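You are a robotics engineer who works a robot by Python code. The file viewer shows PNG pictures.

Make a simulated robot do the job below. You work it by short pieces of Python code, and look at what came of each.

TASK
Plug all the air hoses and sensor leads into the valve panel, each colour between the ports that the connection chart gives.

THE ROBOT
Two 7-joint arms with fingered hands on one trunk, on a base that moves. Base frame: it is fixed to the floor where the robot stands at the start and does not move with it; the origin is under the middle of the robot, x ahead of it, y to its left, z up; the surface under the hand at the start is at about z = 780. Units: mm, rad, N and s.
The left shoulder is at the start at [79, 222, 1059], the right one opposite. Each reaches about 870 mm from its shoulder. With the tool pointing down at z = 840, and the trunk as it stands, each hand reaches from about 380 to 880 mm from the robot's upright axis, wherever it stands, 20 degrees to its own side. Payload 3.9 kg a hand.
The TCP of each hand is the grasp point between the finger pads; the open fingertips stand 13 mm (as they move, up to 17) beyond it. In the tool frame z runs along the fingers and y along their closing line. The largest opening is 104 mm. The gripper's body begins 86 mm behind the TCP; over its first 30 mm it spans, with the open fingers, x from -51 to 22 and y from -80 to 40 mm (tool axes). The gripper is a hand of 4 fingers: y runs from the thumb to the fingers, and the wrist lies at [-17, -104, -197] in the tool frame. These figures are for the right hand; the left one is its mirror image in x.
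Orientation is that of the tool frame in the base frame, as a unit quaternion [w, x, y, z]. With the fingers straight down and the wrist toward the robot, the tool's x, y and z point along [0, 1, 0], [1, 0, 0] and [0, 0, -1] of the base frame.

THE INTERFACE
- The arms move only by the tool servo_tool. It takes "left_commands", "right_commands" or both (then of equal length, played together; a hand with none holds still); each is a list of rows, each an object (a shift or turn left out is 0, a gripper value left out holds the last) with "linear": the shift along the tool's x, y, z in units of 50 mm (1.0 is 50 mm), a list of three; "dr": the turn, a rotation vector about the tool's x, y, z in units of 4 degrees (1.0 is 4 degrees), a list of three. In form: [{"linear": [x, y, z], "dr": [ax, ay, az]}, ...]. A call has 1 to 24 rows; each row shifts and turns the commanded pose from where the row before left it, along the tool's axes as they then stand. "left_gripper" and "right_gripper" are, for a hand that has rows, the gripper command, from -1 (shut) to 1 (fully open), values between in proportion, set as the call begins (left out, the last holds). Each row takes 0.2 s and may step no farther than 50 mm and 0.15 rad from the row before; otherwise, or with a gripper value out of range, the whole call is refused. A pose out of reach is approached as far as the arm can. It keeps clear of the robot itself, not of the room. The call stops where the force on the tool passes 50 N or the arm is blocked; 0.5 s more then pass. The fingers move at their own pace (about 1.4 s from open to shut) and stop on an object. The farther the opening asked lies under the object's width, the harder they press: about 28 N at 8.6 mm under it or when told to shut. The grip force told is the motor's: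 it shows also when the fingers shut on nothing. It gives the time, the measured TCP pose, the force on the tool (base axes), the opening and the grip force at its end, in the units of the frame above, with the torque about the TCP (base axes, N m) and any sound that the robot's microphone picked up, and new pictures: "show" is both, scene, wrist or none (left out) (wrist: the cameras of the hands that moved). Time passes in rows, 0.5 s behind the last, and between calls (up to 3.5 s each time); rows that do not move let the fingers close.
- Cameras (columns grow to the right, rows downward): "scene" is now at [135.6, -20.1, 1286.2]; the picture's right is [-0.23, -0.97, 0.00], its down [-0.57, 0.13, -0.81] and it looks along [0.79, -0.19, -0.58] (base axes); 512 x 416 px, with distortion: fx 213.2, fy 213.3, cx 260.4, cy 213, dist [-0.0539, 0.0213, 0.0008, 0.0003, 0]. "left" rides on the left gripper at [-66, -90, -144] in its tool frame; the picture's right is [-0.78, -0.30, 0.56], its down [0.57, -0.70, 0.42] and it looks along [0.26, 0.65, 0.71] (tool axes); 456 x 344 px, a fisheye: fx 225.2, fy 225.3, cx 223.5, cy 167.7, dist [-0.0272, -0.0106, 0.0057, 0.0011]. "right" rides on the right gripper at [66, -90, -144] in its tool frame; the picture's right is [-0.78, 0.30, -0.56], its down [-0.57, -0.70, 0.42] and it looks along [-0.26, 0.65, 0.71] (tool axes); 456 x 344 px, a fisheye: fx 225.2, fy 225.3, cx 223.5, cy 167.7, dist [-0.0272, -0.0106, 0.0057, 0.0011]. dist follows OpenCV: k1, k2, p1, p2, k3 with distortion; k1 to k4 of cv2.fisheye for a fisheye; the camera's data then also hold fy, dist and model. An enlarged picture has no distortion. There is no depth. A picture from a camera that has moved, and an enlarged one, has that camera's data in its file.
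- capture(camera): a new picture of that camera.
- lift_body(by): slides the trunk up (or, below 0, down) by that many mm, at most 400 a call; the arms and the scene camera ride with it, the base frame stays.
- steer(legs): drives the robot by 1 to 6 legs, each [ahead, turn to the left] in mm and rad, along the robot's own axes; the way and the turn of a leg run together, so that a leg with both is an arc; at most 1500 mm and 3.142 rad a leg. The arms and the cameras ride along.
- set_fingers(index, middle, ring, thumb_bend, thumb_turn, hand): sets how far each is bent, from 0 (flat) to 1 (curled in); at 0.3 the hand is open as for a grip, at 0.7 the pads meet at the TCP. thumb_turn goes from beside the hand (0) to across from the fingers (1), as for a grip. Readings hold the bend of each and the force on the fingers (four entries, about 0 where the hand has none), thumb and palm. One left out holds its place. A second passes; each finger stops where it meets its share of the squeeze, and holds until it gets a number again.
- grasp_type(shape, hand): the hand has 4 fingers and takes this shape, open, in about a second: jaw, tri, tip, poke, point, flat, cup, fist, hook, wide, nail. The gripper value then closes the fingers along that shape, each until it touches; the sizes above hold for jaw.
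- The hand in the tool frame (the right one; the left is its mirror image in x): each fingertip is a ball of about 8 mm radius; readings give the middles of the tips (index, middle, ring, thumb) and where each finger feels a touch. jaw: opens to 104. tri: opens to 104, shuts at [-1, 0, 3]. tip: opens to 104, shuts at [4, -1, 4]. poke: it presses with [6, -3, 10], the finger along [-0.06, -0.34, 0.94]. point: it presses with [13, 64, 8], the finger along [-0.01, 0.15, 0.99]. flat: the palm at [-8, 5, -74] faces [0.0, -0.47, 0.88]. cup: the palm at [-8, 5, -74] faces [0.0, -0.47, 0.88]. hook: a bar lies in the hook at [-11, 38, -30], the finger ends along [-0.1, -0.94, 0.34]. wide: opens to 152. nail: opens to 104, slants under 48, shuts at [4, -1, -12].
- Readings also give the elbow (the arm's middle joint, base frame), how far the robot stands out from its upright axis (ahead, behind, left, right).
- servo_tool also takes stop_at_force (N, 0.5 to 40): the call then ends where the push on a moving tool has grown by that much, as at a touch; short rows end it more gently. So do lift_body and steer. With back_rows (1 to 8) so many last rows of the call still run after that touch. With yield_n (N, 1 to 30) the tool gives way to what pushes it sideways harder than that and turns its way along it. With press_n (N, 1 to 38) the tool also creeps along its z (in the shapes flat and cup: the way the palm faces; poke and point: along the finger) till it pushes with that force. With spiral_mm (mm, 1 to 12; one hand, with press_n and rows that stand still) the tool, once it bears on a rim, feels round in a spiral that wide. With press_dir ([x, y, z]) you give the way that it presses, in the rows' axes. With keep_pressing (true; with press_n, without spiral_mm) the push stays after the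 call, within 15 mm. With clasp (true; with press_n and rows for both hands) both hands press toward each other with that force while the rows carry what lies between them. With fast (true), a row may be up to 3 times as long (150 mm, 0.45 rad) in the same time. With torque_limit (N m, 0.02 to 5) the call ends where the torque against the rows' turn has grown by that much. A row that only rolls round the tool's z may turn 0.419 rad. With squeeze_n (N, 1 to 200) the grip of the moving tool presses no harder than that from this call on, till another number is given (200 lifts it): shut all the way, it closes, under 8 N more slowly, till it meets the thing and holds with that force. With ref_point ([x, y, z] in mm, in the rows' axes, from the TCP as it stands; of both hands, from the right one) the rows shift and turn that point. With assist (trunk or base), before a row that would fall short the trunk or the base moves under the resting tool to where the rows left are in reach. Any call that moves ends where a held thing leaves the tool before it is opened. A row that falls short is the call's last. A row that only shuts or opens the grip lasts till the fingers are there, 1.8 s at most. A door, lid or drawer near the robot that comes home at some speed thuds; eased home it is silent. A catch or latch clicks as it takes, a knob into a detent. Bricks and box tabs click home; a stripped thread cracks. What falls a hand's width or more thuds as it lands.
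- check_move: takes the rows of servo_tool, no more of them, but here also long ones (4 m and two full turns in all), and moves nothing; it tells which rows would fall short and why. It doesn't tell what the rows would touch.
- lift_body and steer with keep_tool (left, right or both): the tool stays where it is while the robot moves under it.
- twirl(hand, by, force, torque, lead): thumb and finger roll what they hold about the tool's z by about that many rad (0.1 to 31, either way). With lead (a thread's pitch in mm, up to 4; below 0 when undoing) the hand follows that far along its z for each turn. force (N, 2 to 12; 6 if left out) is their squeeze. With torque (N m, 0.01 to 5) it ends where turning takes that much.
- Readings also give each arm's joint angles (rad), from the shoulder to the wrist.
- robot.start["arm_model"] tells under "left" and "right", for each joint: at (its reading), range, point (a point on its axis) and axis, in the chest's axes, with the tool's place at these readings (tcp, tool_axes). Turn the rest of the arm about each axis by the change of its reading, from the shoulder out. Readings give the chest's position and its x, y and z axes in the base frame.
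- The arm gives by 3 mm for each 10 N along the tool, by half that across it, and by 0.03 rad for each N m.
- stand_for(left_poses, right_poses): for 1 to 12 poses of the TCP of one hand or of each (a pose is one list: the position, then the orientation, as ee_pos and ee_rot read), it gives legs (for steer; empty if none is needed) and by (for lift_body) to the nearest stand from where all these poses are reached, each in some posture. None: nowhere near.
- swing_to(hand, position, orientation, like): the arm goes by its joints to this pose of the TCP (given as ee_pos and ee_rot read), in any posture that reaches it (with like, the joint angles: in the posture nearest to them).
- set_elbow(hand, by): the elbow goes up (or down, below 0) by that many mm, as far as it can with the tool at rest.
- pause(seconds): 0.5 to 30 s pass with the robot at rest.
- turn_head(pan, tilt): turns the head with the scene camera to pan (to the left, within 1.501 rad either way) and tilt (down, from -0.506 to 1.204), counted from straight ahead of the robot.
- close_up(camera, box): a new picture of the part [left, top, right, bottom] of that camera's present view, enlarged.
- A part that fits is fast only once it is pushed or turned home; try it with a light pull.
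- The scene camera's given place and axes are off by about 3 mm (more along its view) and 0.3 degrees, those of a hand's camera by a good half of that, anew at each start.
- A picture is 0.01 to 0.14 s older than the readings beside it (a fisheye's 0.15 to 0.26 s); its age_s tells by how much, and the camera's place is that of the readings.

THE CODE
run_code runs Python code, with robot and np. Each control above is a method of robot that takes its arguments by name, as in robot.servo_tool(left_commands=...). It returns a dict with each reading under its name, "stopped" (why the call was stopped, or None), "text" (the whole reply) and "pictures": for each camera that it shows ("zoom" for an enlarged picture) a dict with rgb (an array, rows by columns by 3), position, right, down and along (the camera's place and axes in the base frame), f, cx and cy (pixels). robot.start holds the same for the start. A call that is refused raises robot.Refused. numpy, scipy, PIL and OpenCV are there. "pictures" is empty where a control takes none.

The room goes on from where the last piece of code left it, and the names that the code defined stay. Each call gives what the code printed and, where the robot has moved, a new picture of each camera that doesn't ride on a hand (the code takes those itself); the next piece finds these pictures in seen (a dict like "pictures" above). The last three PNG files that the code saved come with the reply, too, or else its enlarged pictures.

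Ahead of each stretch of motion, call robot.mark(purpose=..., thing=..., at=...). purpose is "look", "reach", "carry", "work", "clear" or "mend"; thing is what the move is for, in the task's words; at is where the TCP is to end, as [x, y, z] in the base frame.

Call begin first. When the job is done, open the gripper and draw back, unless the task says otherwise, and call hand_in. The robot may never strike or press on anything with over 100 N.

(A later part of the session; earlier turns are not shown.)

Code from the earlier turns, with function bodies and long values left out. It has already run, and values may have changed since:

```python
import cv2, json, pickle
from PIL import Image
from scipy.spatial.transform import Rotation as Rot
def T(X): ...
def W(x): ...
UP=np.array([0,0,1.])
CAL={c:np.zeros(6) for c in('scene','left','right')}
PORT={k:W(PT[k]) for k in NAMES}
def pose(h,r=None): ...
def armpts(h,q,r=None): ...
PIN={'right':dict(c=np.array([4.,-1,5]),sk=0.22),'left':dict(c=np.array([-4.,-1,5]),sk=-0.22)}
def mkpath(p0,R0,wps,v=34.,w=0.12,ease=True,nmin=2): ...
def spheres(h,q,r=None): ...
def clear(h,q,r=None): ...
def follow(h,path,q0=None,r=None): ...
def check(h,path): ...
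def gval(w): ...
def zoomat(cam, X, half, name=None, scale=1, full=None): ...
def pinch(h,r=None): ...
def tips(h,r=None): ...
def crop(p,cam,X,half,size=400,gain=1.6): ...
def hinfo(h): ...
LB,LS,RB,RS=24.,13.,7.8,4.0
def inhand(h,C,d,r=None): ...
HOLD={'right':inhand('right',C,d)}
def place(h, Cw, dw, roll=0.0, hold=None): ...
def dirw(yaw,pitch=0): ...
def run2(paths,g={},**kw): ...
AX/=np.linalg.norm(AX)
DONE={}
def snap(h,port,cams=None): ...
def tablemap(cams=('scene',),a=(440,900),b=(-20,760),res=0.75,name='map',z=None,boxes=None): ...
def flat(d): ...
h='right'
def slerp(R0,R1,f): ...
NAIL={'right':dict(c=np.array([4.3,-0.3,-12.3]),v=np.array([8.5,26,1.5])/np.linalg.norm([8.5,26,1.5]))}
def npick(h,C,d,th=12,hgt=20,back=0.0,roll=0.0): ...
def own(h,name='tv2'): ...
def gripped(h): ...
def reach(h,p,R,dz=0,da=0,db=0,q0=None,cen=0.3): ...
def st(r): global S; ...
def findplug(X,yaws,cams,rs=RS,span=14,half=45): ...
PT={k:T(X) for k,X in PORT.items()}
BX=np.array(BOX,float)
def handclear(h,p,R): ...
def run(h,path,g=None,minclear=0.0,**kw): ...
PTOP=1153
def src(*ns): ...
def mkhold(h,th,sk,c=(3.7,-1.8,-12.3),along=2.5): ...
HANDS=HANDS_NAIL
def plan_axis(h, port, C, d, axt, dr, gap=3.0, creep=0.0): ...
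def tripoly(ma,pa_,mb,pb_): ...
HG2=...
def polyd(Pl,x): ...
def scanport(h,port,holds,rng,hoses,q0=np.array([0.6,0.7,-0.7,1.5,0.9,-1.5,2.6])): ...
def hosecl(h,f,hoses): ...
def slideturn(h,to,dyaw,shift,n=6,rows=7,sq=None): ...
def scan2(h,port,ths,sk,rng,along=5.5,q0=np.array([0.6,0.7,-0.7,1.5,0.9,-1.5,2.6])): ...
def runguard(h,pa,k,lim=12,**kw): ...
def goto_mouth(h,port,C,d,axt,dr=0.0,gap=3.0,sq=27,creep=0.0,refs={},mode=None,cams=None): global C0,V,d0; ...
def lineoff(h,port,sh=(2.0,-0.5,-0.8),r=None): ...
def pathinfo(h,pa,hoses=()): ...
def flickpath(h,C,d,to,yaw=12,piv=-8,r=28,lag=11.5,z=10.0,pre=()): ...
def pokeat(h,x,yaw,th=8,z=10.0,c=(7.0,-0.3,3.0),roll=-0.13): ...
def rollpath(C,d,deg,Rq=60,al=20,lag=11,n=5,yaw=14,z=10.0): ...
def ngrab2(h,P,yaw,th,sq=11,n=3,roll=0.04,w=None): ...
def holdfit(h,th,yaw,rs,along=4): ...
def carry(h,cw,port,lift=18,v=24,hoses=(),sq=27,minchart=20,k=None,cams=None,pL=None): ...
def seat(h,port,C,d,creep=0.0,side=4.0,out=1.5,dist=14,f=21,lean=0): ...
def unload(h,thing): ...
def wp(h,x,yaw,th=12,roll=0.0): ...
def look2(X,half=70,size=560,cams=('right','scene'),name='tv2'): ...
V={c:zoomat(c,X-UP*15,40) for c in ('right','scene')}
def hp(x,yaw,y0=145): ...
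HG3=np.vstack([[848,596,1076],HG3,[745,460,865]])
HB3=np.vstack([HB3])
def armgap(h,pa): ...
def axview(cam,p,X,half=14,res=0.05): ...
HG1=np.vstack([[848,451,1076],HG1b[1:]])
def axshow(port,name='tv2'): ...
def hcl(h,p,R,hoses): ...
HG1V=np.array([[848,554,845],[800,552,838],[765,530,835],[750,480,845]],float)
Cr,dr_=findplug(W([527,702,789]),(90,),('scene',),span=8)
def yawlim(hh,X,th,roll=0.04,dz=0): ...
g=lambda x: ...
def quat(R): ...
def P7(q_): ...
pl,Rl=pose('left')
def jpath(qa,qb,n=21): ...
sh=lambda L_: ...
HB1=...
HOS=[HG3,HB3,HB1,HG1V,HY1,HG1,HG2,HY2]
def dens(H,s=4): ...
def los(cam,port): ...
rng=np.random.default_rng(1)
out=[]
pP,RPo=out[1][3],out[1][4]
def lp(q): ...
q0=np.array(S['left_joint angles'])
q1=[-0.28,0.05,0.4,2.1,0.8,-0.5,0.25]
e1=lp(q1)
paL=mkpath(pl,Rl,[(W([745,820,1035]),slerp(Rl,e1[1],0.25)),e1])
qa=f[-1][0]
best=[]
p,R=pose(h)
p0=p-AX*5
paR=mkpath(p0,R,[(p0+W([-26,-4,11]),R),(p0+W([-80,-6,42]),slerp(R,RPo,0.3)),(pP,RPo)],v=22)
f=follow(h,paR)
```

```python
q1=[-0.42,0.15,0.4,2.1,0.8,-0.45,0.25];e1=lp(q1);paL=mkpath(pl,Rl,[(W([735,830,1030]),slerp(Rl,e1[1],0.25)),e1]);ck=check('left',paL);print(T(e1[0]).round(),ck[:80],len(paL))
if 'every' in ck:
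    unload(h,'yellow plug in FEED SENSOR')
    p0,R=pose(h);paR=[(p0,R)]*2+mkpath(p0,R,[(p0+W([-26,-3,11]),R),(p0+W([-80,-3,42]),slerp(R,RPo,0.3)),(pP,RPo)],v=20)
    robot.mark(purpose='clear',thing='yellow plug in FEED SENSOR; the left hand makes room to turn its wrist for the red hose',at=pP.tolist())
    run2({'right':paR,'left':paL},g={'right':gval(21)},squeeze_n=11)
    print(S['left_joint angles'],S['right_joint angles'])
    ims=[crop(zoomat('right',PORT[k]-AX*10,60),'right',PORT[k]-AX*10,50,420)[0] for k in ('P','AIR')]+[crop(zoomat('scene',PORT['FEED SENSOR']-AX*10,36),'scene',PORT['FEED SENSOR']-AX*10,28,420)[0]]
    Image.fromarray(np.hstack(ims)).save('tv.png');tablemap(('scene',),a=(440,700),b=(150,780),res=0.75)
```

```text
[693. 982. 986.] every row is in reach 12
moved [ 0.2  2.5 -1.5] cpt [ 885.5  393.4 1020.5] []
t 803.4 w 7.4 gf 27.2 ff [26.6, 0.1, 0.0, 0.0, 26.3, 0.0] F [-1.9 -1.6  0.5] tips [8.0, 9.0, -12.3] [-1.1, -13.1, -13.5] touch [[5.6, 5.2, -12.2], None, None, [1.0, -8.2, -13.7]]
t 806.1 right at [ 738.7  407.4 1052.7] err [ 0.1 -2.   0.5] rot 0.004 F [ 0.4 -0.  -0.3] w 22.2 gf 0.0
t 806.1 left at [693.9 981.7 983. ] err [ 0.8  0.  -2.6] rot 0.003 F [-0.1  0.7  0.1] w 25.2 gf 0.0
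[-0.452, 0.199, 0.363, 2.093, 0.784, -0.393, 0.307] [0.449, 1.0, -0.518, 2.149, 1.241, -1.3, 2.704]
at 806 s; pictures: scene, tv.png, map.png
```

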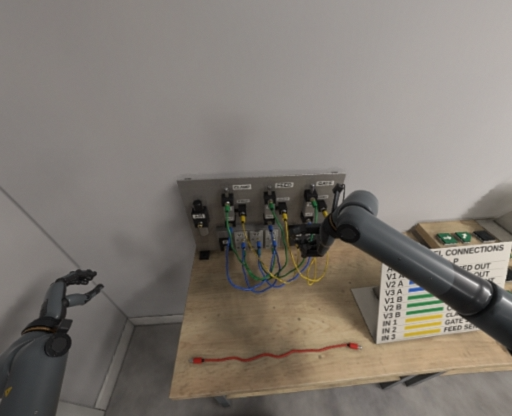

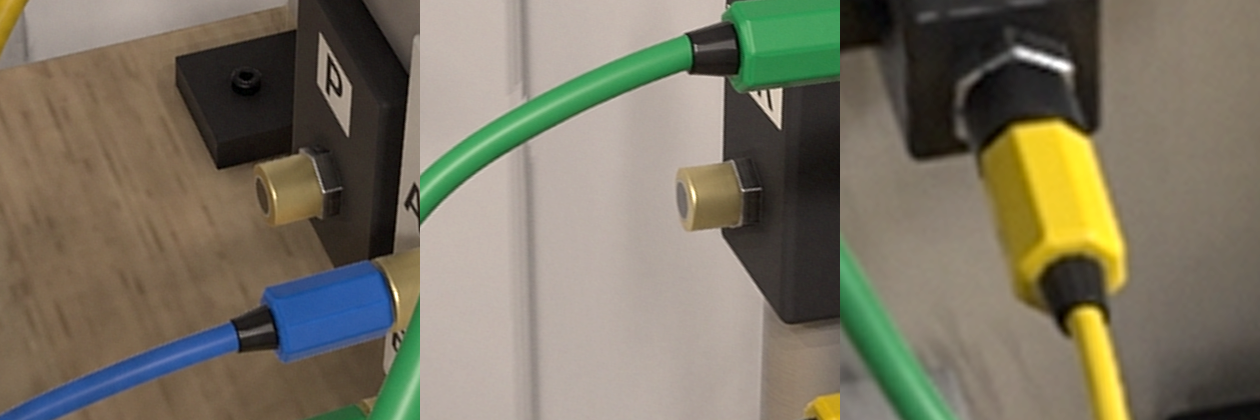

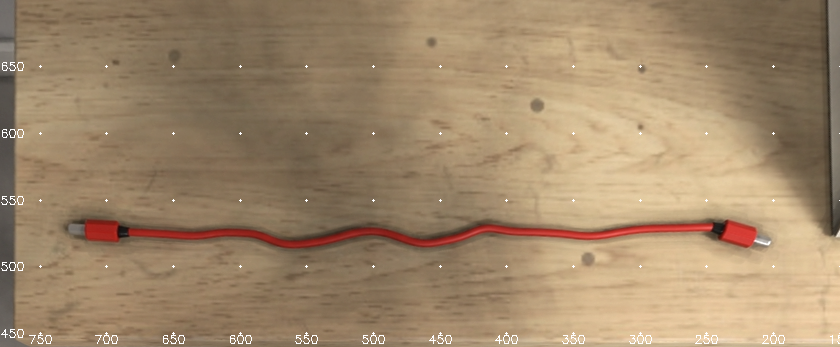

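```python
qa=np.array(S['left_joint angles']);best=[];Rg_=wp('left',(535,760,900),85,18,0.1)[1]
for i in range(6000):
    q2=np.r_[qa[:4]+rng.uniform([0,0.0,-1.2,-0.3],[0.7,1.3,0.1,0.2]),rng.uniform(-2.1,-1.0),rng.uniform(0.6,1.1),rng.uniform(0.2,1.2)];x=T(lp(q2)[0])
    if x[0]>730 or x[1]<880 or x[2]<960: continue
    inf,Pp=jpath(qa,q2,9)
    if inf['dev']<160 and inf['sink']<30 and inf['amax']<790 and inf['bmax']<1230:
        best.append((Rot.from_matrix(lp(q2)[1].T@Rg_).magnitude(),q2,x,inf))
best.sort(key=lambda x:x[0]);print(len(best))
for b_ in best[:8]:
    q2=b_[1];pb=mkpath(*lp(q2),[wp('left',(535,760,900),85,18,0.1),npick('left',Cr,dirw(87),th=20,hgt=24,back=5,roll=0.04)]);fb=follow('left',pb,q0=q2)
    print(round(b_[0],2),b_[1].round(2).tolist(),b_[2].round(),b_[3],len(pb),max(e for q,e in fb).round(),fb[-1][0].round(1),'min q6 %.2f'%min(q[5] for q,e in fb))
```

```text
37
1.09 [-0.37, 1.31, 0.32, 1.86, -1.71, 1.09, 0.33] [ 718.  961. 1063.] {'dev': 145, 'sink': 0, 'amax': 748, 'zmin': 969, 'bmax': 1101, 'bmin': 700} 17 0.0 [ 0.4  0.7 -0.9  1.5 -2.   1.8  1.1] min q6 1.15
1.11 [-0.33, 1.47, 0.2, 1.9, -1.62, 0.99, 0.24] [ 722.  914. 1063.] {'dev': 150, 'sink': 0, 'amax': 760, 'zmin': 969, 'bmax': 1108, 'bmin': 700} 17 0.0 [ 0.5  0.7 -1.   1.5 -2.   1.8  1.2] min q6 1.04
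1.2 [-0.29, 1.33, 0.32, 1.97, -1.65, 1.06, 0.61] [ 729.  898. 1114.] {'dev': 136, 'sink': 0, 'amax': 747, 'zmin': 969, 'bmax': 1103, 'bmin': 700} 19 0.0 [ 0.5  0.7 -1.   1.5 -2.   1.8  1.2] min q6 1.12
1.24 [-0.36, 1.37, 0.21, 1.84, -1.29, 0.9, 0.32] [ 728.  897. 1077.] {'dev': 139, 'sink': 0, 'amax': 760, 'zmin': 969, 'bmax': 1104, 'bmin': 700} 19 0.0 [ 0.5  0.7 -1.   1.4 -1.9  1.7  1.2] min q6 0.94
1.31 [-0.44, 1.41, 0.11, 1.99, -1.84, 0.6, 0.5] [ 721.  896. 1024.] {'dev': 153, 'sink': 0, 'amax': 758, 'zmin': 969, 'bmax': 1105, 'bmin': 700} 20 0.0 [ 0.5  0.7 -1.   1.5 -2.   1.8  1.2] min q6 0.68
1.32 [-0.41, 1.11, 0.11, 1.88, -1.61, 0.73, 0.27] [711. 890. 986.] {'dev': 155, 'sink': 0, 'amax': 753, 'zmin': 955, 'bmax': 1079, 'bmin': 700} 20 0.0 [ 0.4  0.7 -0.9  1.5 -2.   1.8  1.1] min q6 0.79
1.36 [-0.42, 1.34, 0.23, 1.9, -1.71, 0.79, 1.11] [ 710.  946. 1027.] {'dev': 148, 'sink': 0, 'amax': 752, 'zmin': 969, 'bmax': 1102, 'bmin': 700} 22 0.0 [ 0.5  0.7 -1.   1.5 -2.   1.8  1.2] min q6 0.85
1.38 [-0.38, 1.05, 0.37, 2.09, -2.0, 0.98, 0.22] [ 726.  897. 1086.] {'dev': 154, 'sink': 0, 'amax': 732, 'zmin': 969, 'bmax': 1086, 'bmin': 700} 21 0.0 [ 0.4  0.6 -0.8  1.5 -2.1  1.9  1.1] min q6 1.06
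at 806 s; pictures: none, as the robot has not moved
```

```python
q2=best[0][1];e2=lp(q2)
robot.mark(purpose='reach',thing='near plug of the red hose (left wrist turned over to meet it)',at=e2[0].tolist())
r=st(robot.swing_to(hand='left',position=e2[0].tolist(),orientation=quat(e2[1]),like=q2.tolist()))
print(r['stopped'],r['time'],T(pose('left')[0]),S['left_joint angles'],S['left_force'])
if not r['stopped']:
    r=st(robot.grasp_type(shape='nail',hand='left'));print(S['left_shape'],S['left_fingertips'],S['left_grip_width'])
    h='left';PIN[h].update(NAIL[h])
    pg,Rg=npick(h,Cr,dirw(87),th=20,hgt=24,back=5,roll=0.04)
    pa=mkpath(*pose(h),[wp(h,(570,800,930),85,18,0.15),(pg,Rg)]);f=follow(h,pa)
    print(pathinfo(h,pa,(HG3,HB3)),check(h,pa+[npick(h,Cr,dirw(87),th=20,hgt=0,back=5,roll=0.04)])[:200],f[-1][0].round(2),min(armgap(h,pa)))
```

```text
None 809.6 [ 718.2  960.4 1063.7] [-0.363, 1.312, 0.318, 1.855, -1.71, 1.091, 0.328] [-0.8, 0.2, -0.3]
nail [[-12.2, 56.9, 3.3], [10.9, -3.7, -41.9], [29.6, -7.2, -50.2], [0.2, -58.0, 1.4]] 91.0
{'chart': 436, 'table': 21, 'panel': (221.7, 'CLAMP OUT/12'), 'hose': 54, 'err': 0, 'n': 18} every row is in reach [ 0.4  0.7 -0.9  1.4 -2.   1.8  1.1] 213
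at 811 s; pictures: scene
```

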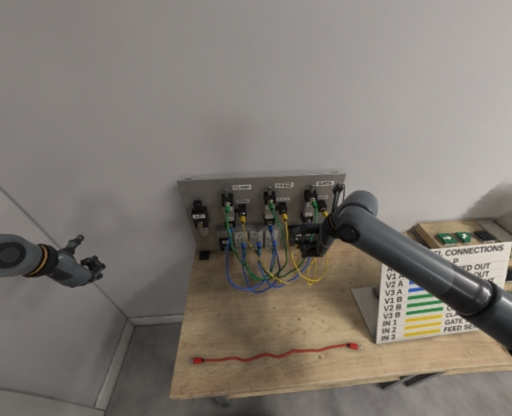

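```python
mkhold(h,21,-20,along=4.5,c=(4,-2,-12))
cwP=[((560,700,835),72,-0.3),((655,690,865),36,-0.9),((765,645,862),8,-1.33),((838,622,854),0,-1.38)]
pg,Rg=npick(h,Cr,dirw(87),th=21,hgt=24,back=5,roll=0.04);pa=mkpath(*pose(h),[wp(h,(570,800,930),85,18,0.15),(pg,Rg)])
pc_=mkpath(pg,Rg,[place(h,W(x),dirw(y),r_) for x,y,r_ in cwP]+[place(h,PORT['P']-AX*8,AX,-1.38)])
ck=check(h,pa+pc_);print(ck[:300])
if 'every' in ck:
    robot.mark(purpose='reach',thing='near plug of the red hose',at=pg.tolist())
    run(h,pa,g=gval(25),squeeze_n=11);hinfo(h);print(S['left_joint angles'])
    C,d=findplug(Cr,(87,),('left',),span=8);own(h)
```

```text
every row is in reach
t 816.9 left at [526.7 699.2 795.2] err [-0.3  2.  -3.3] rot 0.008 F [-0.3 -0.1  0.2] w 25.4 gf 0.0
t 816.9 w 25.4 gf 0.0 ff [0.1, 0.1, 0.0, 0.1, 0.0, 0.0] F [-0.3 -0.1  0.2] tips [-9.2, 19.7, -12.2] [-2.2, -21.1, -13.1] touch None
[0.534, 0.693, -1.065, 1.433, -1.916, 1.721, 1.182]
plug [532.6 705.3 788.6] yaw 87.9 pitch -0.4 [0.6]
at 817 s; pictures: scene, tv.png, tv2.png
```

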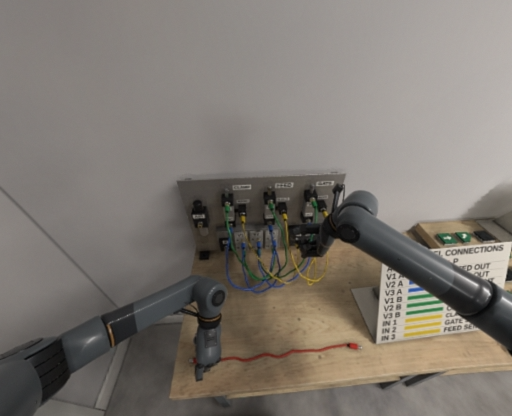

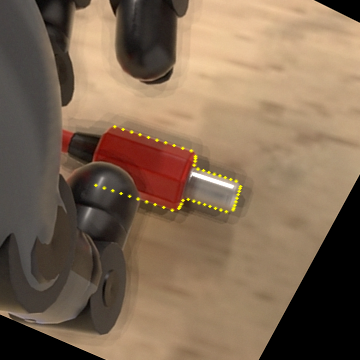

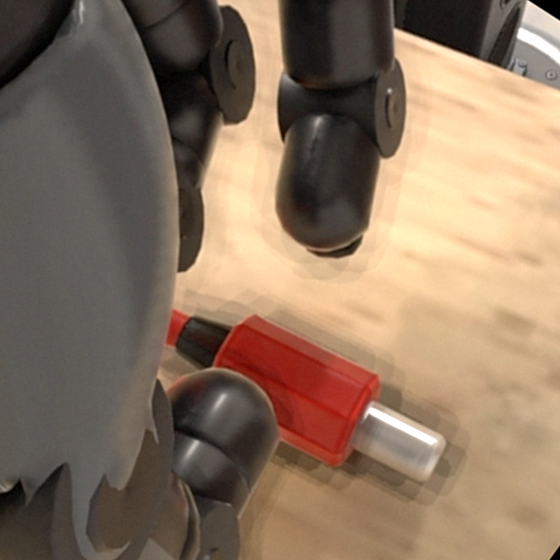

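```python
print(CAL)
def tipover(cam,X,half=40,size=560):
    z=zoomat(cam,X,half+10);im,m=crop(z,cam,X,half,size);Xc,ex,ey,hf,sz,pos=m;n=np.cross(ex,ey)
    def px(Pw):
        dd=Pw-pos;t=((Xc-pos)@n)/(dd@n);Q=pos+dd*t-Xc;return (int(round((Q@ex/hf+1)/2*(sz-1))),int(round((Q@ey/hf+1)/2*(sz-1)))),t
    p,R=pose(h)
    for i in (0,3):
        c,t=px(p+R@np.array(S[h+'_fingertips'][i]));cv2.circle(im,c,int(8*t/hf/2*sz),(0,255,0),1)
    for Cc,col in ((C,(255,255,0)),(Cr,(0,255,255))):
        for s in (-12,0,12,25): cv2.circle(im,px(Cc+s*flat(d))[0],2,col,-1)
    return im
Image.fromarray(np.hstack([tipover(c,pinch(h)-UP*8) for c in ('left','scene')])).save('tv.png');print(tips(h)[[0,3]])
```

```text
{'scene': array([ 0. , -0. ,  0. , -1.6, -2.4, -0. ]), 'left': array([ 0. , -0. ,  0. ,  1. , -0.5, -1.9]), 'right': array([-0. , -0. ,  0. , -1.2,  0.7, -0.7]), 'raw': array([0., 0., 0., 0., 0., 0.])}
[[505.2 698.4 807.8]
 [546.4 702.1 810.2]]
at 817 s; pictures: tv.png
```

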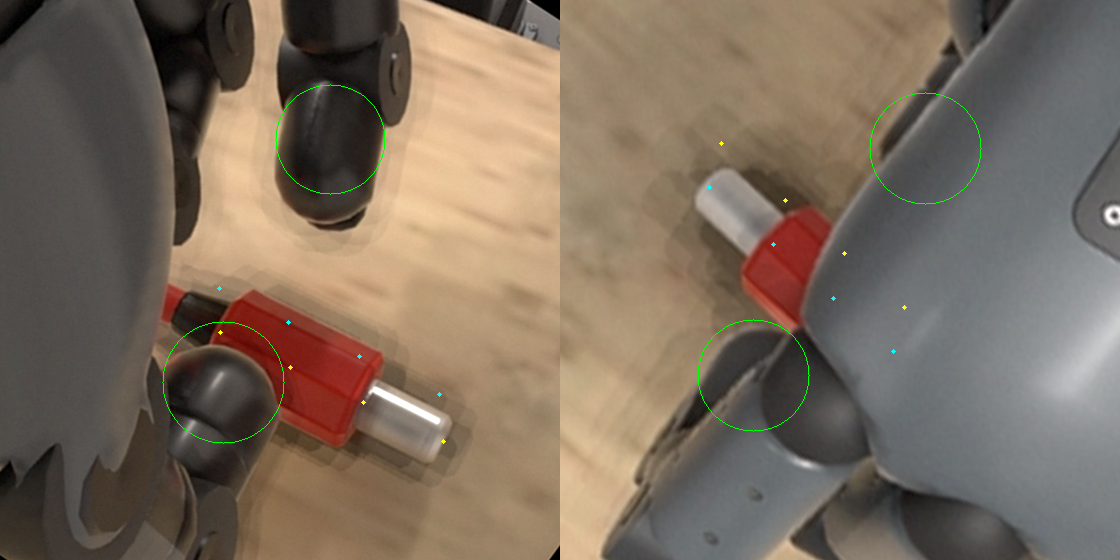

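```python
print({k:v.round(4).tolist() for k,v in CAL.items()});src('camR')
CL0=CAL['left'].copy();X=pinch(h)-UP*4
ims=[tipover('left',X,half=32,size=640)];CAL['left']=np.zeros(6);ims.append(tipover('left',X,half=32,size=640));CAL['left']=CL0.copy()
Image.fromarray(np.hstack(ims)).save('tv.png')
print(robot.pause.__doc__ and '',S['left_fingertips'])
```

```text
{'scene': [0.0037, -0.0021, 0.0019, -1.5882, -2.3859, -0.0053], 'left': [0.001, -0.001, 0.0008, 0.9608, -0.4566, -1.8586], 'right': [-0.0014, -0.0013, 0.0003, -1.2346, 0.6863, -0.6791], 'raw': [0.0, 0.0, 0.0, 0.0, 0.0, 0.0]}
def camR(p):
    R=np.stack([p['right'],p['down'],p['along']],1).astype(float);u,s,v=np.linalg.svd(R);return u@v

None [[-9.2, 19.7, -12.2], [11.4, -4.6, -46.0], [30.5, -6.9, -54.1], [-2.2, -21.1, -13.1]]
at 817 s; pictures: tv.png
```

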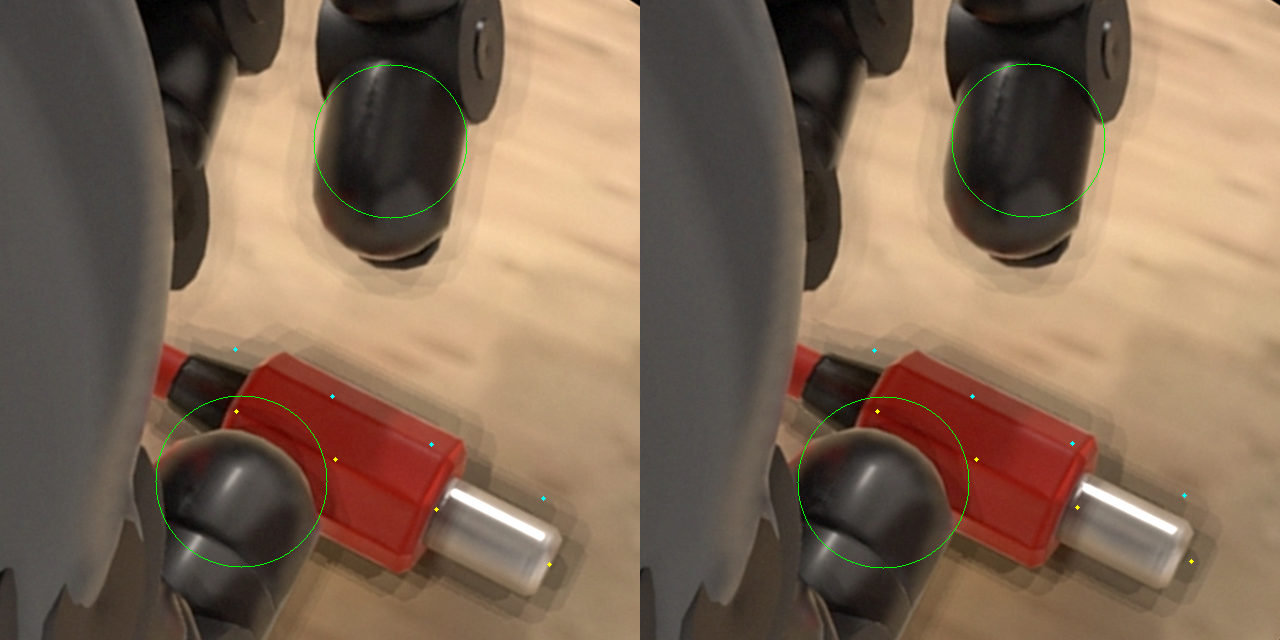

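```python
r=robot.capture(camera='left');z=r['pictures']['left'];p,R=pose('left');print(R.T@(np.array(z['position'])-p),[k for k in r if 'left' in k])
r=robot.capture(camera='right');z=r['pictures']['right'];p,R=pose('right');print(R.T@(np.array(z['position'])-p))
h='right';im=tipover('right',pinch('right'),half=32,size=560);h='left'
Image.fromarray(im).save('tv.png')
```

```text
[ -66.1  -90.8 -142.9] []
[  65.4  -88.6 -144.4]
at 817 s; pictures: tv.png
```

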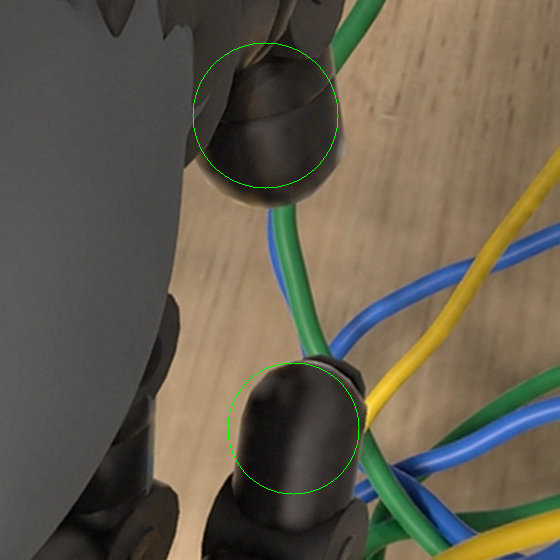

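```python
CAL['left']=CL0+[0,0,0,0,-2.1,0]
C,d=findplug(Cr,(87,),('left',),span=8)
P=C-4.5*flat(d)-AX*0.5
robot.mark(purpose='reach',thing='near plug of the red hose',at=npick(h,P,dirw(87),th=21,hgt=1)[0].tolist())
ngrab2(h,P,87,21,w=28)
print(gripped(h));C,d=holdfit(h,21,87,RS)
```

```text
plug [530.5 705.8 788.7] yaw 87.6 pitch 0.0 [0.6]
t 818.8 left at [530.2 701.4 777.2] err [-0.6 -0.1  1.7] rot 0.004 F [-0.  -1.3  0.3] w 28.3 gf 0.2
t 819.4 w 28.7 gf 0.1 ff [1.7, 0.0, 0.1, 0.0, 0.0, 0.0] F [-0.6  1.4  2. ] tips [-9.1, 20.8, -12.1] [-0.6, -22.6, -12.8] touch [[-3.5, 22.7, -5.2], None, None, None]
 [508.2 699.2 788.4] [552.3 702.6 790.4] [array([508. , 696. , 779.9]), None, None, None] [514.4 694.7 775.5]
t 822.0 w 10.0 gf 10.5 ff [10.2, 0.0, 0.1, 0.0, 12.3, 0.0] F [0.9 1.4 3.1] tips [-7.8, 10.6, -13.5] [-0.3, -14.6, -14.7] touch [[-6.5, 5.9, -11.9], None, None, [-1.0, -9.0, -12.1]]
 [518.3 702.3 789. ] [544.6 701.7 790.1] [array([523.2, 702.9, 787.5]), None, None, array([539.1, 701.8, 787.4])] [527.6 690.  781.6]
tips apart 26.3 z [789.  790.1]
True
plug [534.3 704.7 787.5] yaw 84.4 pitch 0.2 [0.6] ['left']
[ -5.   -5.2 -11.2] [-0.87, -0.35, 0.34]
plug centre from the pinch: along 2.9, outward 2.2
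at 822 s; pictures: scene, tv.png
```

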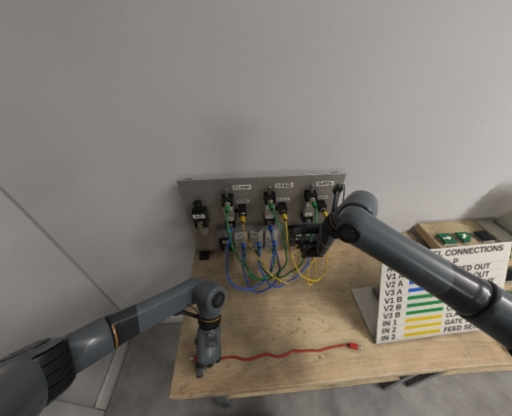

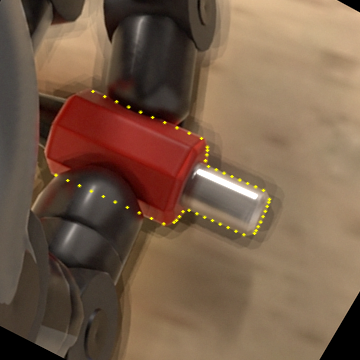

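```python
port='P';mkhold(h,20,-21,along=3,c=(4,-2,-12))
print([handclear(h,*place(h,PORT[port]-AX*12,AX,-ro)) for ro in (1.3,1.38,1.45)])
cwP=[((555,708,825),74,-0.25),((650,705,855),38,-0.85),((765,650,858),8,-1.32),((838,622,854),0,-1.38)]
pa=mkpath(*pose(h),[(pose(h)[0]+UP*14,pose(h)[1])]+[place(h,W(x),dirw(y),r_) for x,y,r_ in cwP],v=24);f=follow(h,pa);hc=hosecl(h,f,(HB3,HG3,HB1,HG1V));print(hc,[clear(h,q)['table'] for q,e in f])
if min(hc)>10: C,d=carry(h,cwP,port,lift=14,v=22);print(S['left_joint angles'])
```

```text
[(10.5, 'box525/8'), (10.5, 'box525/8'), (10.5, 'box525/8')]
[50, 56, 70, 87, 101, 115, 127, 125, 119, 112, 106, 100, 91, 81, 72, 64, 57, 56, 59, 60, 55, 53] [10, 20, 26, 29, 33, 37, 40, 42, 44, 45, 46, 46, 45, 45, 44, 41, 39, 38, 36, 34, 33, 32]
{'chart': 436, 'table': 9, 'panel': (35.1, 'P/8'), 'hose': None, 'err': 0, 'n': 22} every row is in reach
t 827.0 left at [834.3 609.9 851.1] err [-0.6  0.4 -0. ] rot 0.005 F [-0.7  0.7  0. ] w 7.1 gf 11.8
t 827.0 w 7.1 gf 11.8 ff [13.7, 0.0, 0.0, 0.1, 13.4, 0.1] F [-0.7  0.7  0. ] tips [-7.4, 9.2, -12.2] [0.6, -14.1, -12.9] touch [[-6.6, 4.4, -11.8], None, None, [-1.0, -9.4, -13.3]]
{'chart': (492, 'hand'), 'table': 32, 'panel': -10, 'elb': array([ 484.,  870., 1120.])}
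left cyl [ 3.6  0.3 -0.2] 0.68 ring [3.2 0.1 0.2] 0.15 cyl
right cyl [ 3.1 -0.3  0.8] 0.70 ring [2.4 0.  0.8] 0.35 cyl
axis [0.985 0.1   0.141] hold [ -1.8  -0.4 -11.9] [-0.862 -0.455  0.222] [0.4 0.6] tip-port [-25.8   1.6   2.8]
plug centre from the pinch: along -2.2, outward 1.1
[0.681, 0.593, -0.93, 0.768, -1.129, 0.981, -1.293]
at 827 s; pictures: scene, tv.png
```

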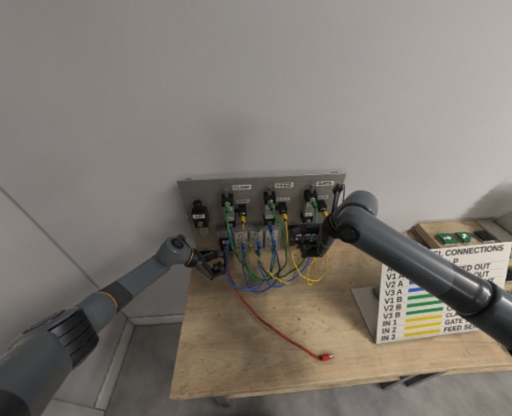

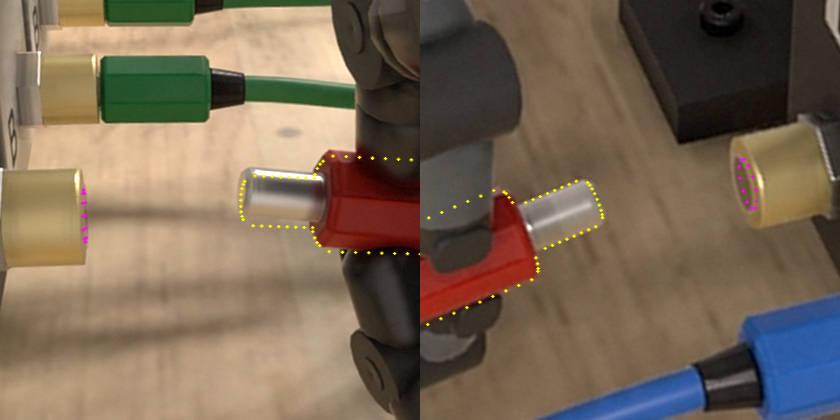

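```python
def axshow(port,name='tv2',back=4,half=14):
    ims=[]
    for cam in V:
        im,n=axview(cam,V[cam],PORT[port]-AX*back,half=half,res=half/280);im=np.clip(255*(im/255.*1.5)**0.85,0,255).astype(np.uint8).copy();print(cam,'down is',T(n).round(2).tolist(),'mm/px',half/280)
        ims.append(im)
    Image.fromarray(np.hstack(ims)).save(name+'.png')
axshow(port,back=22,half=28)
for axt in ([-0.865,-0.455,0.215],[-0.87,-0.42,0.26]):
    nx=plan_axis(h,port,C,d,axt,0.0,gap=3);q_=(nx[0]+AX*18,nx[1]);print(handclear(h,*q_),T(q_[0]+q_[1]@[-68,-95,-150]),check(h,[nx,q_])[:200])
look2(W([938,760,930]),half=70,size=400,cams=('scene','right'),name='tv')
```

```text
left down is [0.0, 0.52, -0.86] mm/px 0.1
right down is [0.0, 0.73, 0.68] mm/px 0.1
(-17.0, 'plate/11') [943.5 763.7 940.2] left hand would fall short: row 2 (row 2: the arm is stretched; short by 20.0 mm and 0.017 rad; the last pose is in reach with the trunk moved by -150.0 mm; with assist the robot looks for a place fro
(-13.3, 'plate/11') [934.3 765.2 941.9] left hand would fall short: row 2 (row 2: joint 4 at its end (1 is at the shoulder); short by 13.0 mm and 0.0 rad; the last pose is in reach with the trunk moved by -150.0 mm; with assist the robot lo
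at 827 s; pictures: scene, tv2.png, tv.png
```

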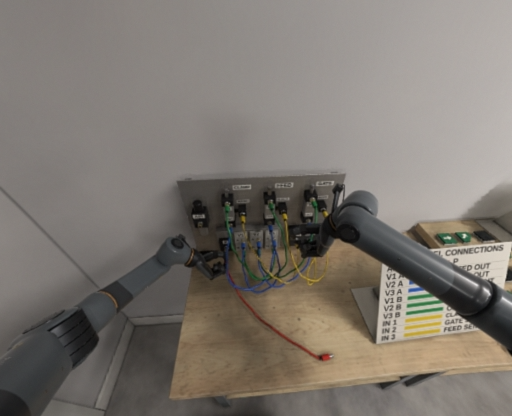

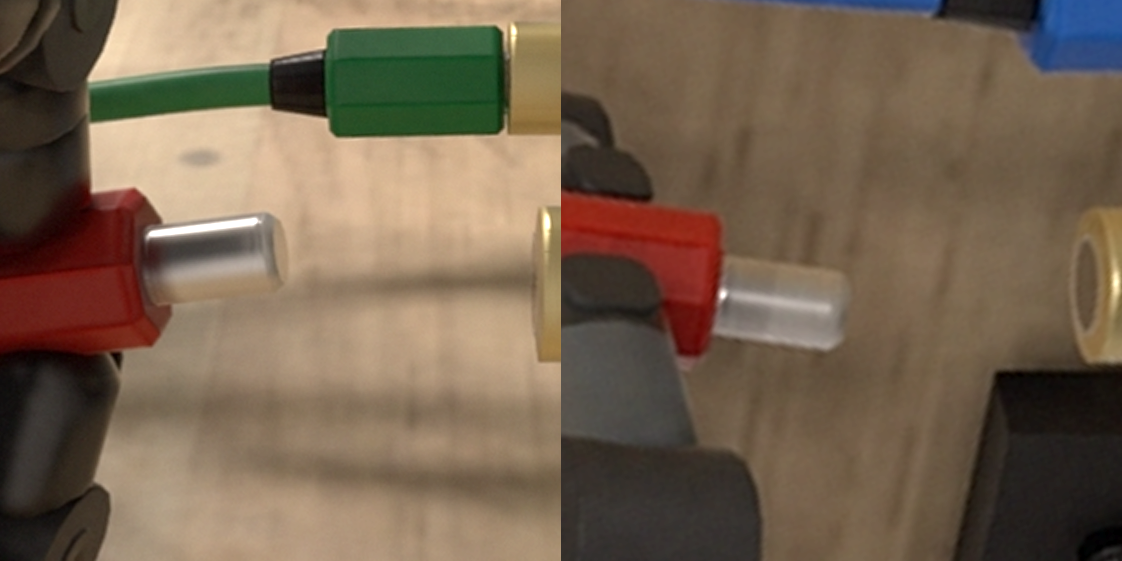

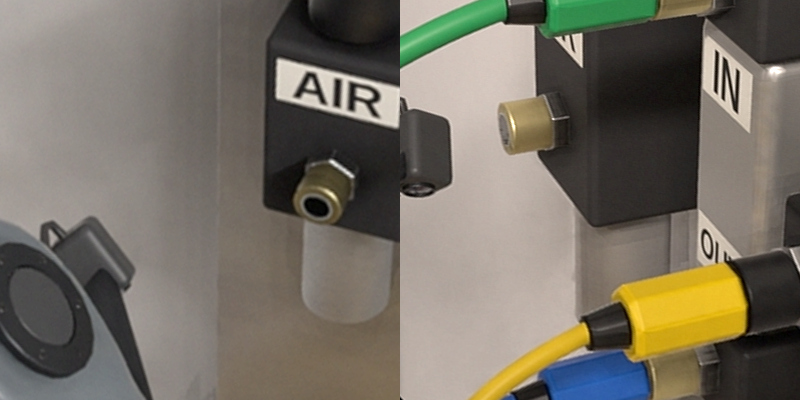

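```python
d=W([0.988,0.029,0.149]);d/=np.linalg.norm(d);C=PORT[port]+W([-25.3,0.1,3.9])-25*d
c,dl=inhand(h,C,d);print(c,dl.round(3).tolist(),'skew %.1f th %.1f'%(np.degrees(np.arctan2(dl[1],-dl[0])),np.degrees(np.arcsin(dl[2]))))
def axv(th,sk): t,s=np.radians([th,sk]);return [-np.cos(t)*np.cos(s),np.cos(t)*np.sin(s),np.sin(t)]
for th,sk,dr in ((18,-27,0),(20,-24,0),(21,-22,0),(20,-24,-0.08),(22,-24,0)):
    nx=plan_axis(h,port,C,d,axv(th,sk),dr,gap=3);q_=(nx[0]+AX*16,nx[1]);q3=(nx[0]+AX*23,nx[1])
    print(th,sk,dr,handclear(h,*q_),T(q_[0]+q_[1]@[-68,-95,-150]),follow(h,[nx,q3])[-1][0].round(2),check(h,[nx,q3])[:170])
```

```text
[ -2.   -1.4 -12.2] [-0.836, -0.468, 0.287] skew -29.2 th 16.7
18 -27 0 (-3.7, 'plate/11') [924.7 768.3 941. ] [ 1.   0.4 -1.7  0.3 -0.3  1.1 -1.5] every row is in reach
20 -24 0 (3.9, 'box525/8') [916.4 768.8 942.3] [ 0.9  0.3 -0.9  0.  -1.   1.2 -1.5] every row is in reach
21 -22 0 (4.9, 'box525/8') [911.7 768.9 942.9] [ 0.9  0.4 -0.9  0.3 -1.1  1.1 -1.5] every row is in reach
20 -24 -0.08 (3.9, 'box525/8') [916.4 775.4 930.3] [ 0.9  0.3 -1.6  0.  -0.2  1.2 -1.6] every row is in reach
22 -24 0 (4.2, 'box525/8') [910.7 769.2 942.6] [ 0.9  0.4 -0.9  0.3 -1.1  1.1 -1.4] every row is in reach
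at 827 s; pictures: scene
```

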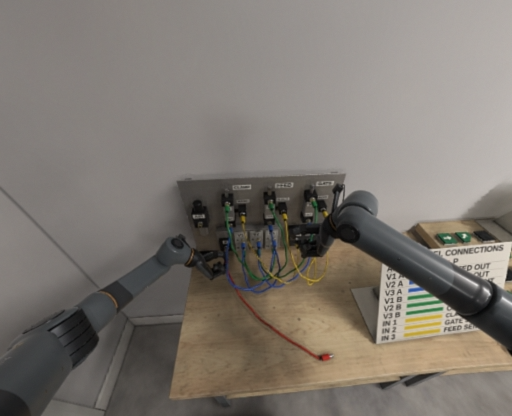

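```python
nx=plan_axis(h,port,C,d,axv(20,-24.5),0,gap=3);q3=(nx[0]+AX*21,nx[1])
for dz in (0,-50,-80,-110):
    ql,e,lim=reach('left',*q3,dz=dz,cen=0.0);qr,e2_,lim2=reach('right',*pose('right'),dz=dz,cen=0.0)
    qk,e3,lim3=reach('left',*npick('left',W([545,315,0]),dirw(-105),th=20,hgt=1),dz=dz,cen=0.02,q0=np.array([1.2,0,-1.8,1.2,-2.6,0.8,-1.1]))
    print(dz,ql.round(2),'%.0f'%e,qr.round(2),'%.0f %.2f'%(e2_,lim2.min()),qk.round(2),'%.0f %.2f'%(e3,lim3.min()))
tablemap(('scene',),a=(440,800),b=(150,700),res=0.75)
```

```text
0 [ 0.9  0.3 -0.9  0.1 -1.   1.2 -1.5] 0 [ 0.5  1.  -0.5  2.1  1.2 -1.3  2.7] 0 0.30 [ 1.2 -0.1 -1.9  1.3 -2.7  1.1 -0.8] 0 0.19
-50 [ 0.8  0.5 -0.9  0.6 -1.1  1.1 -1.2] 0 [ 0.5  1.  -0.5  2.2  1.3 -1.4  2.7] 0 0.26 [ 1.3 -0.  -1.8  1.4 -2.6  1.2 -0.8] 0 0.27
-80 [ 0.8  0.6 -0.9  0.7 -1.1  1.1 -1.1] 0 [ 0.6  1.  -0.4  2.2  1.4 -1.4  2.8] 0 0.23 [ 1.4  0.  -1.8  1.5 -2.5  1.2 -0.8] 0 0.33
-110 [ 0.9  0.7 -0.9  0.8 -1.1  1.1 -1.1] 0 [ 0.6  1.1 -0.4  2.2  1.4 -1.5  2.8] 0 0.21 [ 1.5  0.1 -1.7  1.6 -2.5  1.2 -0.8] 0 0.38
at 827 s; pictures: map.png
```

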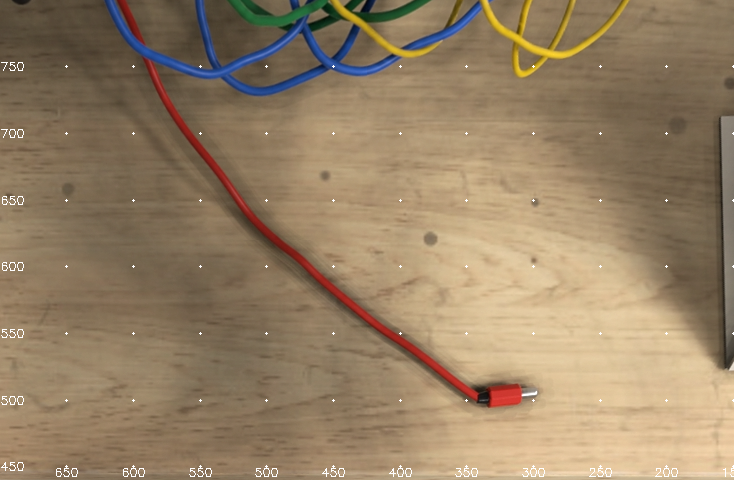

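```python
HOLD[h]=(c,dl)
robot.mark(purpose='carry',thing='red plug to P: trunk lower so the arm reaches',at=pose(h)[0].tolist())
pL0=pose(h)[0];r=st(robot.lift_body(by=-70,keep_tool='both'));print(r['stopped'],r['time'],T(pose(h)[0]-pL0),S['left_joint angles'],S['right_joint angles'],S['chest position']);hinfo(h)
V,C0,d0=snap(h,port);axshow(port,back=22,half=28)
```

```text
None 828.8 [1.5 1.  0.9] [0.703, 0.75, -0.927, 1.025, -1.159, 0.991, -1.096] [0.545, 1.035, -0.424, 2.189, 1.372, -1.417, 2.765] [504.1, 270.4, 1229.5]
t 828.8 w 7.5 gf 12.3 ff [13.4, 0.0, 0.0, 0.0, 12.9, 0.1] F [-0.9 -0.2 -1.8] tips [-7.4, 9.2, -12.2] [0.6, -14.1, -12.9] touch [[-5.7, 5.3, -12.4], None, None, [-1.9, -9.1, -13.3]]
left down is [0.0, 0.53, -0.85] mm/px 0.1
right down is [0.0, 0.73, 0.68] mm/px 0.1
at 829 s; pictures: scene, tv2.png
```

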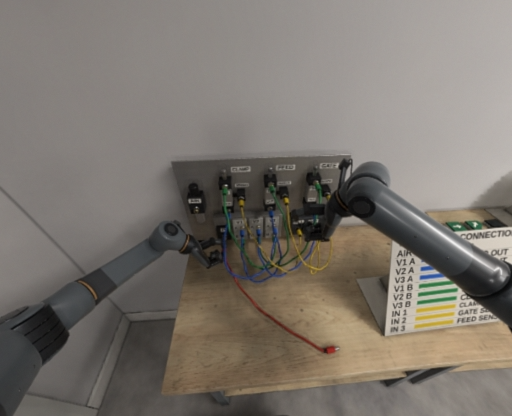

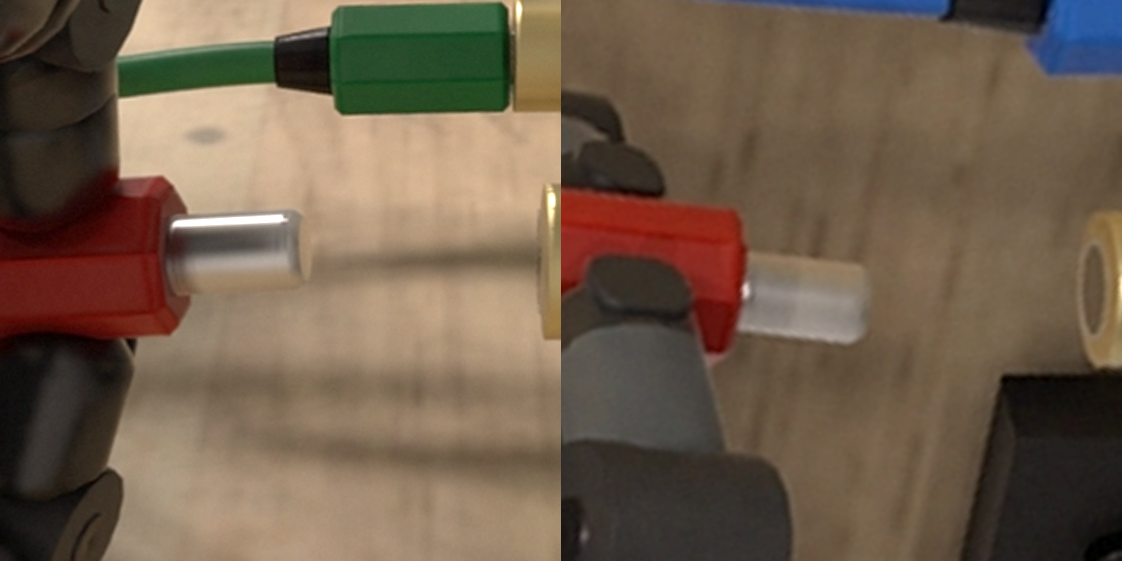

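```python
d=W([0.995,0.059,0.084]);d/=np.linalg.norm(d);C=PORT[port]+W([-23.4,0.4,1.8])-25*d
c,dl=inhand(h,C,d);print(c,'skew %.1f th %.1f'%(np.degrees(np.arctan2(dl[1],-dl[0])),np.degrees(np.arcsin(dl[2]))))
nx=plan_axis(h,port,C,d,axv(19,-24),0,gap=3);ck=check(h,[nx,(nx[0]+AX*22,nx[1])]);print(ck[:200])
if 'every' in ck: C,d=goto_mouth(h,port,C,d,axv(19,-24),0.0,gap=3.5);axshow(port)
```

```text
[ -2.1  -0.3 -10.5] skew -25.0 th 16.0
every row is in reach
at home (3.1, 'plate/11') cam [917.9 769.1 945.5] chart (506, 'hand')
t 830.1 left at [855.  609.7 851.9] err [-0.3 -1.1  0.5] rot 0.003 F [ 0.3 -0.   0.8] w 7.5 gf 12.2
t 830.1 w 7.5 gf 12.2 ff [13.4, 0.0, 0.0, 0.0, 13.0, 0.0] F [ 0.3 -0.   0.8] tips [-7.4, 9.2, -12.2] [0.6, -14.1, -12.9] touch [[-5.4, 5.2, -11.9], None, None, [-2.0, -9.2, -13.4]]
left cyl [ 3.1 -0.3 -0.3] 0.74 ring [ 3.7 -1.   0.9] 0.24 cyl
right cyl [ 2.8 -0.2  0.8] 0.74 ring [2.5 0.  0.9] 0.44 cyl
axis [0.995 0.088 0.038] hold [ -2.7   0.3 -10.7] [-0.883 -0.41   0.229] [0.5 0.6] tip-port [-3.6  0.4 -0.1]
plug centre from the pinch: along -1.3, outward 2.0
left down is [0.0, 0.51, -0.86] mm/px 0.05
right down is [0.0, 0.73, 0.68] mm/px 0.05
at 830 s; pictures: scene, tv.png, tv2.png
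```

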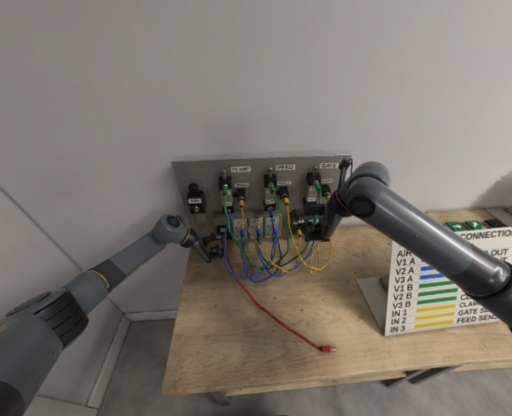

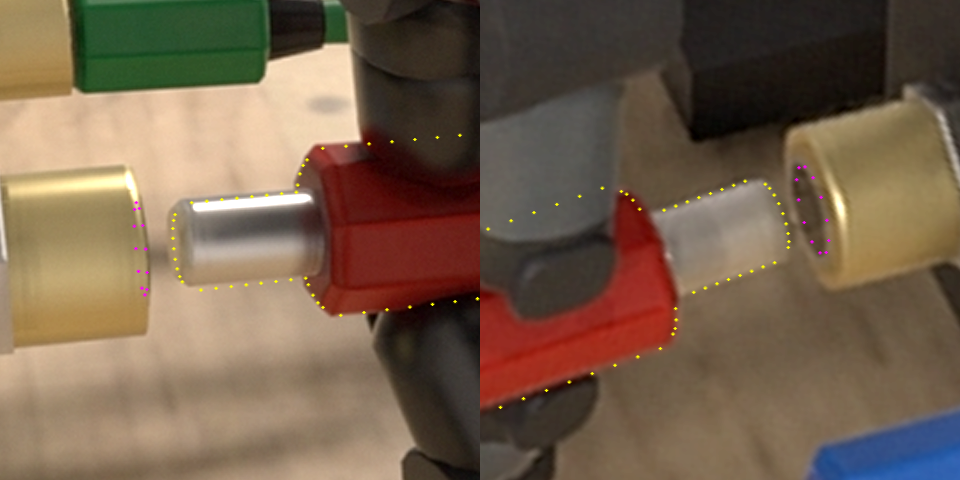

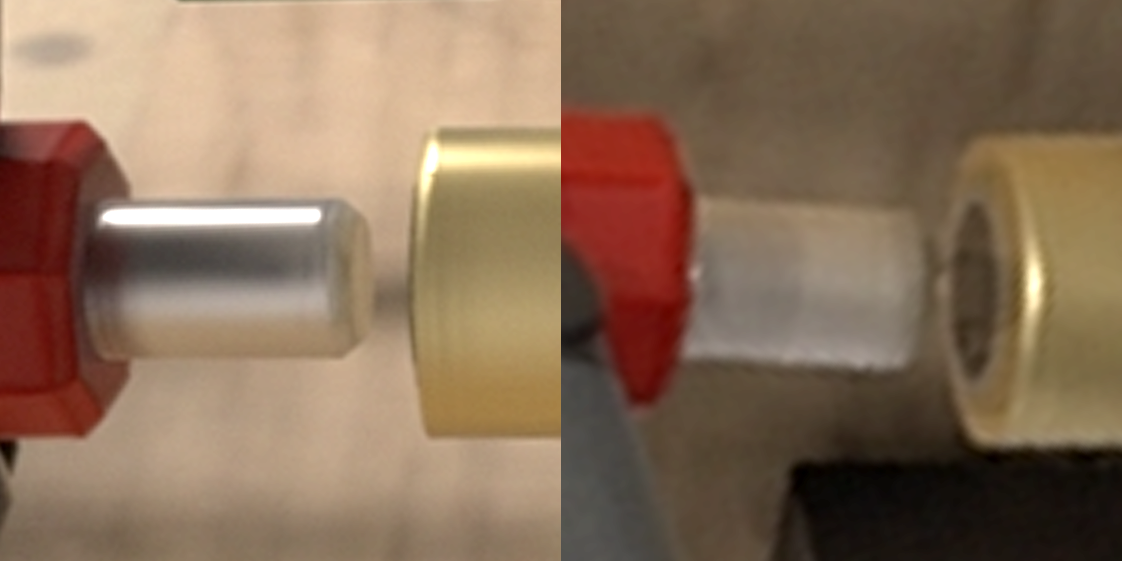

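```python
def handclear(h,p,R):
    sg=1 if h=='right' else -1;c=np.array([x[0] for x in HANDS],float)*[sg,1,1];rad=np.array([x[1] for x in HANDS],float)[:,None];x=T(p+c@R.T)
    db_=np.sqrt(np.maximum(0,BX[:,0]-x[:,:1])**2+np.maximum(0,np.abs(x[:,1:2]-BX[:,1])-BX[:,2])**2+np.maximum(0,np.maximum(BX[:,3]-x[:,2:],x[:,2:]-BX[:,4]))**2)
    P=np.array(list(PT.values()));a0=P[:,0]-np.array([33 if k in DONE else 0 for k in PT])
    dp=np.hypot(np.maximum(0,np.hypot(x[:,1:2]-P[:,1],x[:,2:]-P[:,2])-8.5),np.maximum(0,a0-x[:,:1]))
    pl=np.minimum(np.sqrt(np.maximum(0,938-x[:,:1])**2+np.maximum(0,x[:,2:]-PTOP)**2+np.maximum(0,x[:,1:2]-757)**2),982-x[:,:1])
    D=np.hstack([db_,dp,pl])-rad;i,j=np.unravel_index(D.argmin(),D.shape);names=['box%d'%b for b in BX[:,1]]+list(PT)+['plate']
    return round(float(D[i,j]),1),names[j]+'/%d'%i
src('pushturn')
d=W([0.998,0.057,0.034]);d/=np.linalg.norm(d);C=PORT[port]+W([-3.3,-0.15,0.1])-25*d
ok=seat(h,port,C,d,side=2.2,out=1,dist=14.5);print(ok,lineoff(h,port,sh=(3.1,-0.3,-0.3)))
```

```text
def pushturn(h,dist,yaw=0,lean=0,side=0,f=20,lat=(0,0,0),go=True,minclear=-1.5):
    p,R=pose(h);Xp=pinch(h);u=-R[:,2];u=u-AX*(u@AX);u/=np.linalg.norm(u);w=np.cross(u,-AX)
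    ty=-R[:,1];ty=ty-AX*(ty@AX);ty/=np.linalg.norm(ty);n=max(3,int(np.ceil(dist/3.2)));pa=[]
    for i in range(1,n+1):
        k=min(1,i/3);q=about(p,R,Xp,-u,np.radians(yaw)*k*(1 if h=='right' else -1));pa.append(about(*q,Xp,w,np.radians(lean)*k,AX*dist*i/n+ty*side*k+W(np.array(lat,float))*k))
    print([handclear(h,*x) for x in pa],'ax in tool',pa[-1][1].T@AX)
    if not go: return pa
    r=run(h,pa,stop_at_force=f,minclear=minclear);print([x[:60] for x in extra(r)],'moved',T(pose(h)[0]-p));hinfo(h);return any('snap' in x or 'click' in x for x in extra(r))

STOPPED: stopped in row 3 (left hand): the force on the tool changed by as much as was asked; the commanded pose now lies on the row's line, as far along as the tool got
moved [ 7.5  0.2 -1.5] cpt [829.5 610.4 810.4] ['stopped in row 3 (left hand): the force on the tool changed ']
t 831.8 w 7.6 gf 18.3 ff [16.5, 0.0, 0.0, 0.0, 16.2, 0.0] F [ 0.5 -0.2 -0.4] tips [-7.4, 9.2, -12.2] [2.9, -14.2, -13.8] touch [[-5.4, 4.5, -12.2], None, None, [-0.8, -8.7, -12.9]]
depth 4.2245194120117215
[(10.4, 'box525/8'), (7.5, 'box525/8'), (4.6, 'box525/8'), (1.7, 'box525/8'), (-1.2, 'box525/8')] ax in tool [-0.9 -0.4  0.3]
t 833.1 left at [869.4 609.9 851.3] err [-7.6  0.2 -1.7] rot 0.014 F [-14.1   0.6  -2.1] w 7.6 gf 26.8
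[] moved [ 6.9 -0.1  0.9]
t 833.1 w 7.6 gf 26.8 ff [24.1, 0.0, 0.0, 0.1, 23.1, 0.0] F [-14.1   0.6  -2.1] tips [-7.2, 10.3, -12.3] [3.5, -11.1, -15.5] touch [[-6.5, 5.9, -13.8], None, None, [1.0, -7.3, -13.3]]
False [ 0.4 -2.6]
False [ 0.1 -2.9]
at 833 s; pictures: scene, tv.png
```

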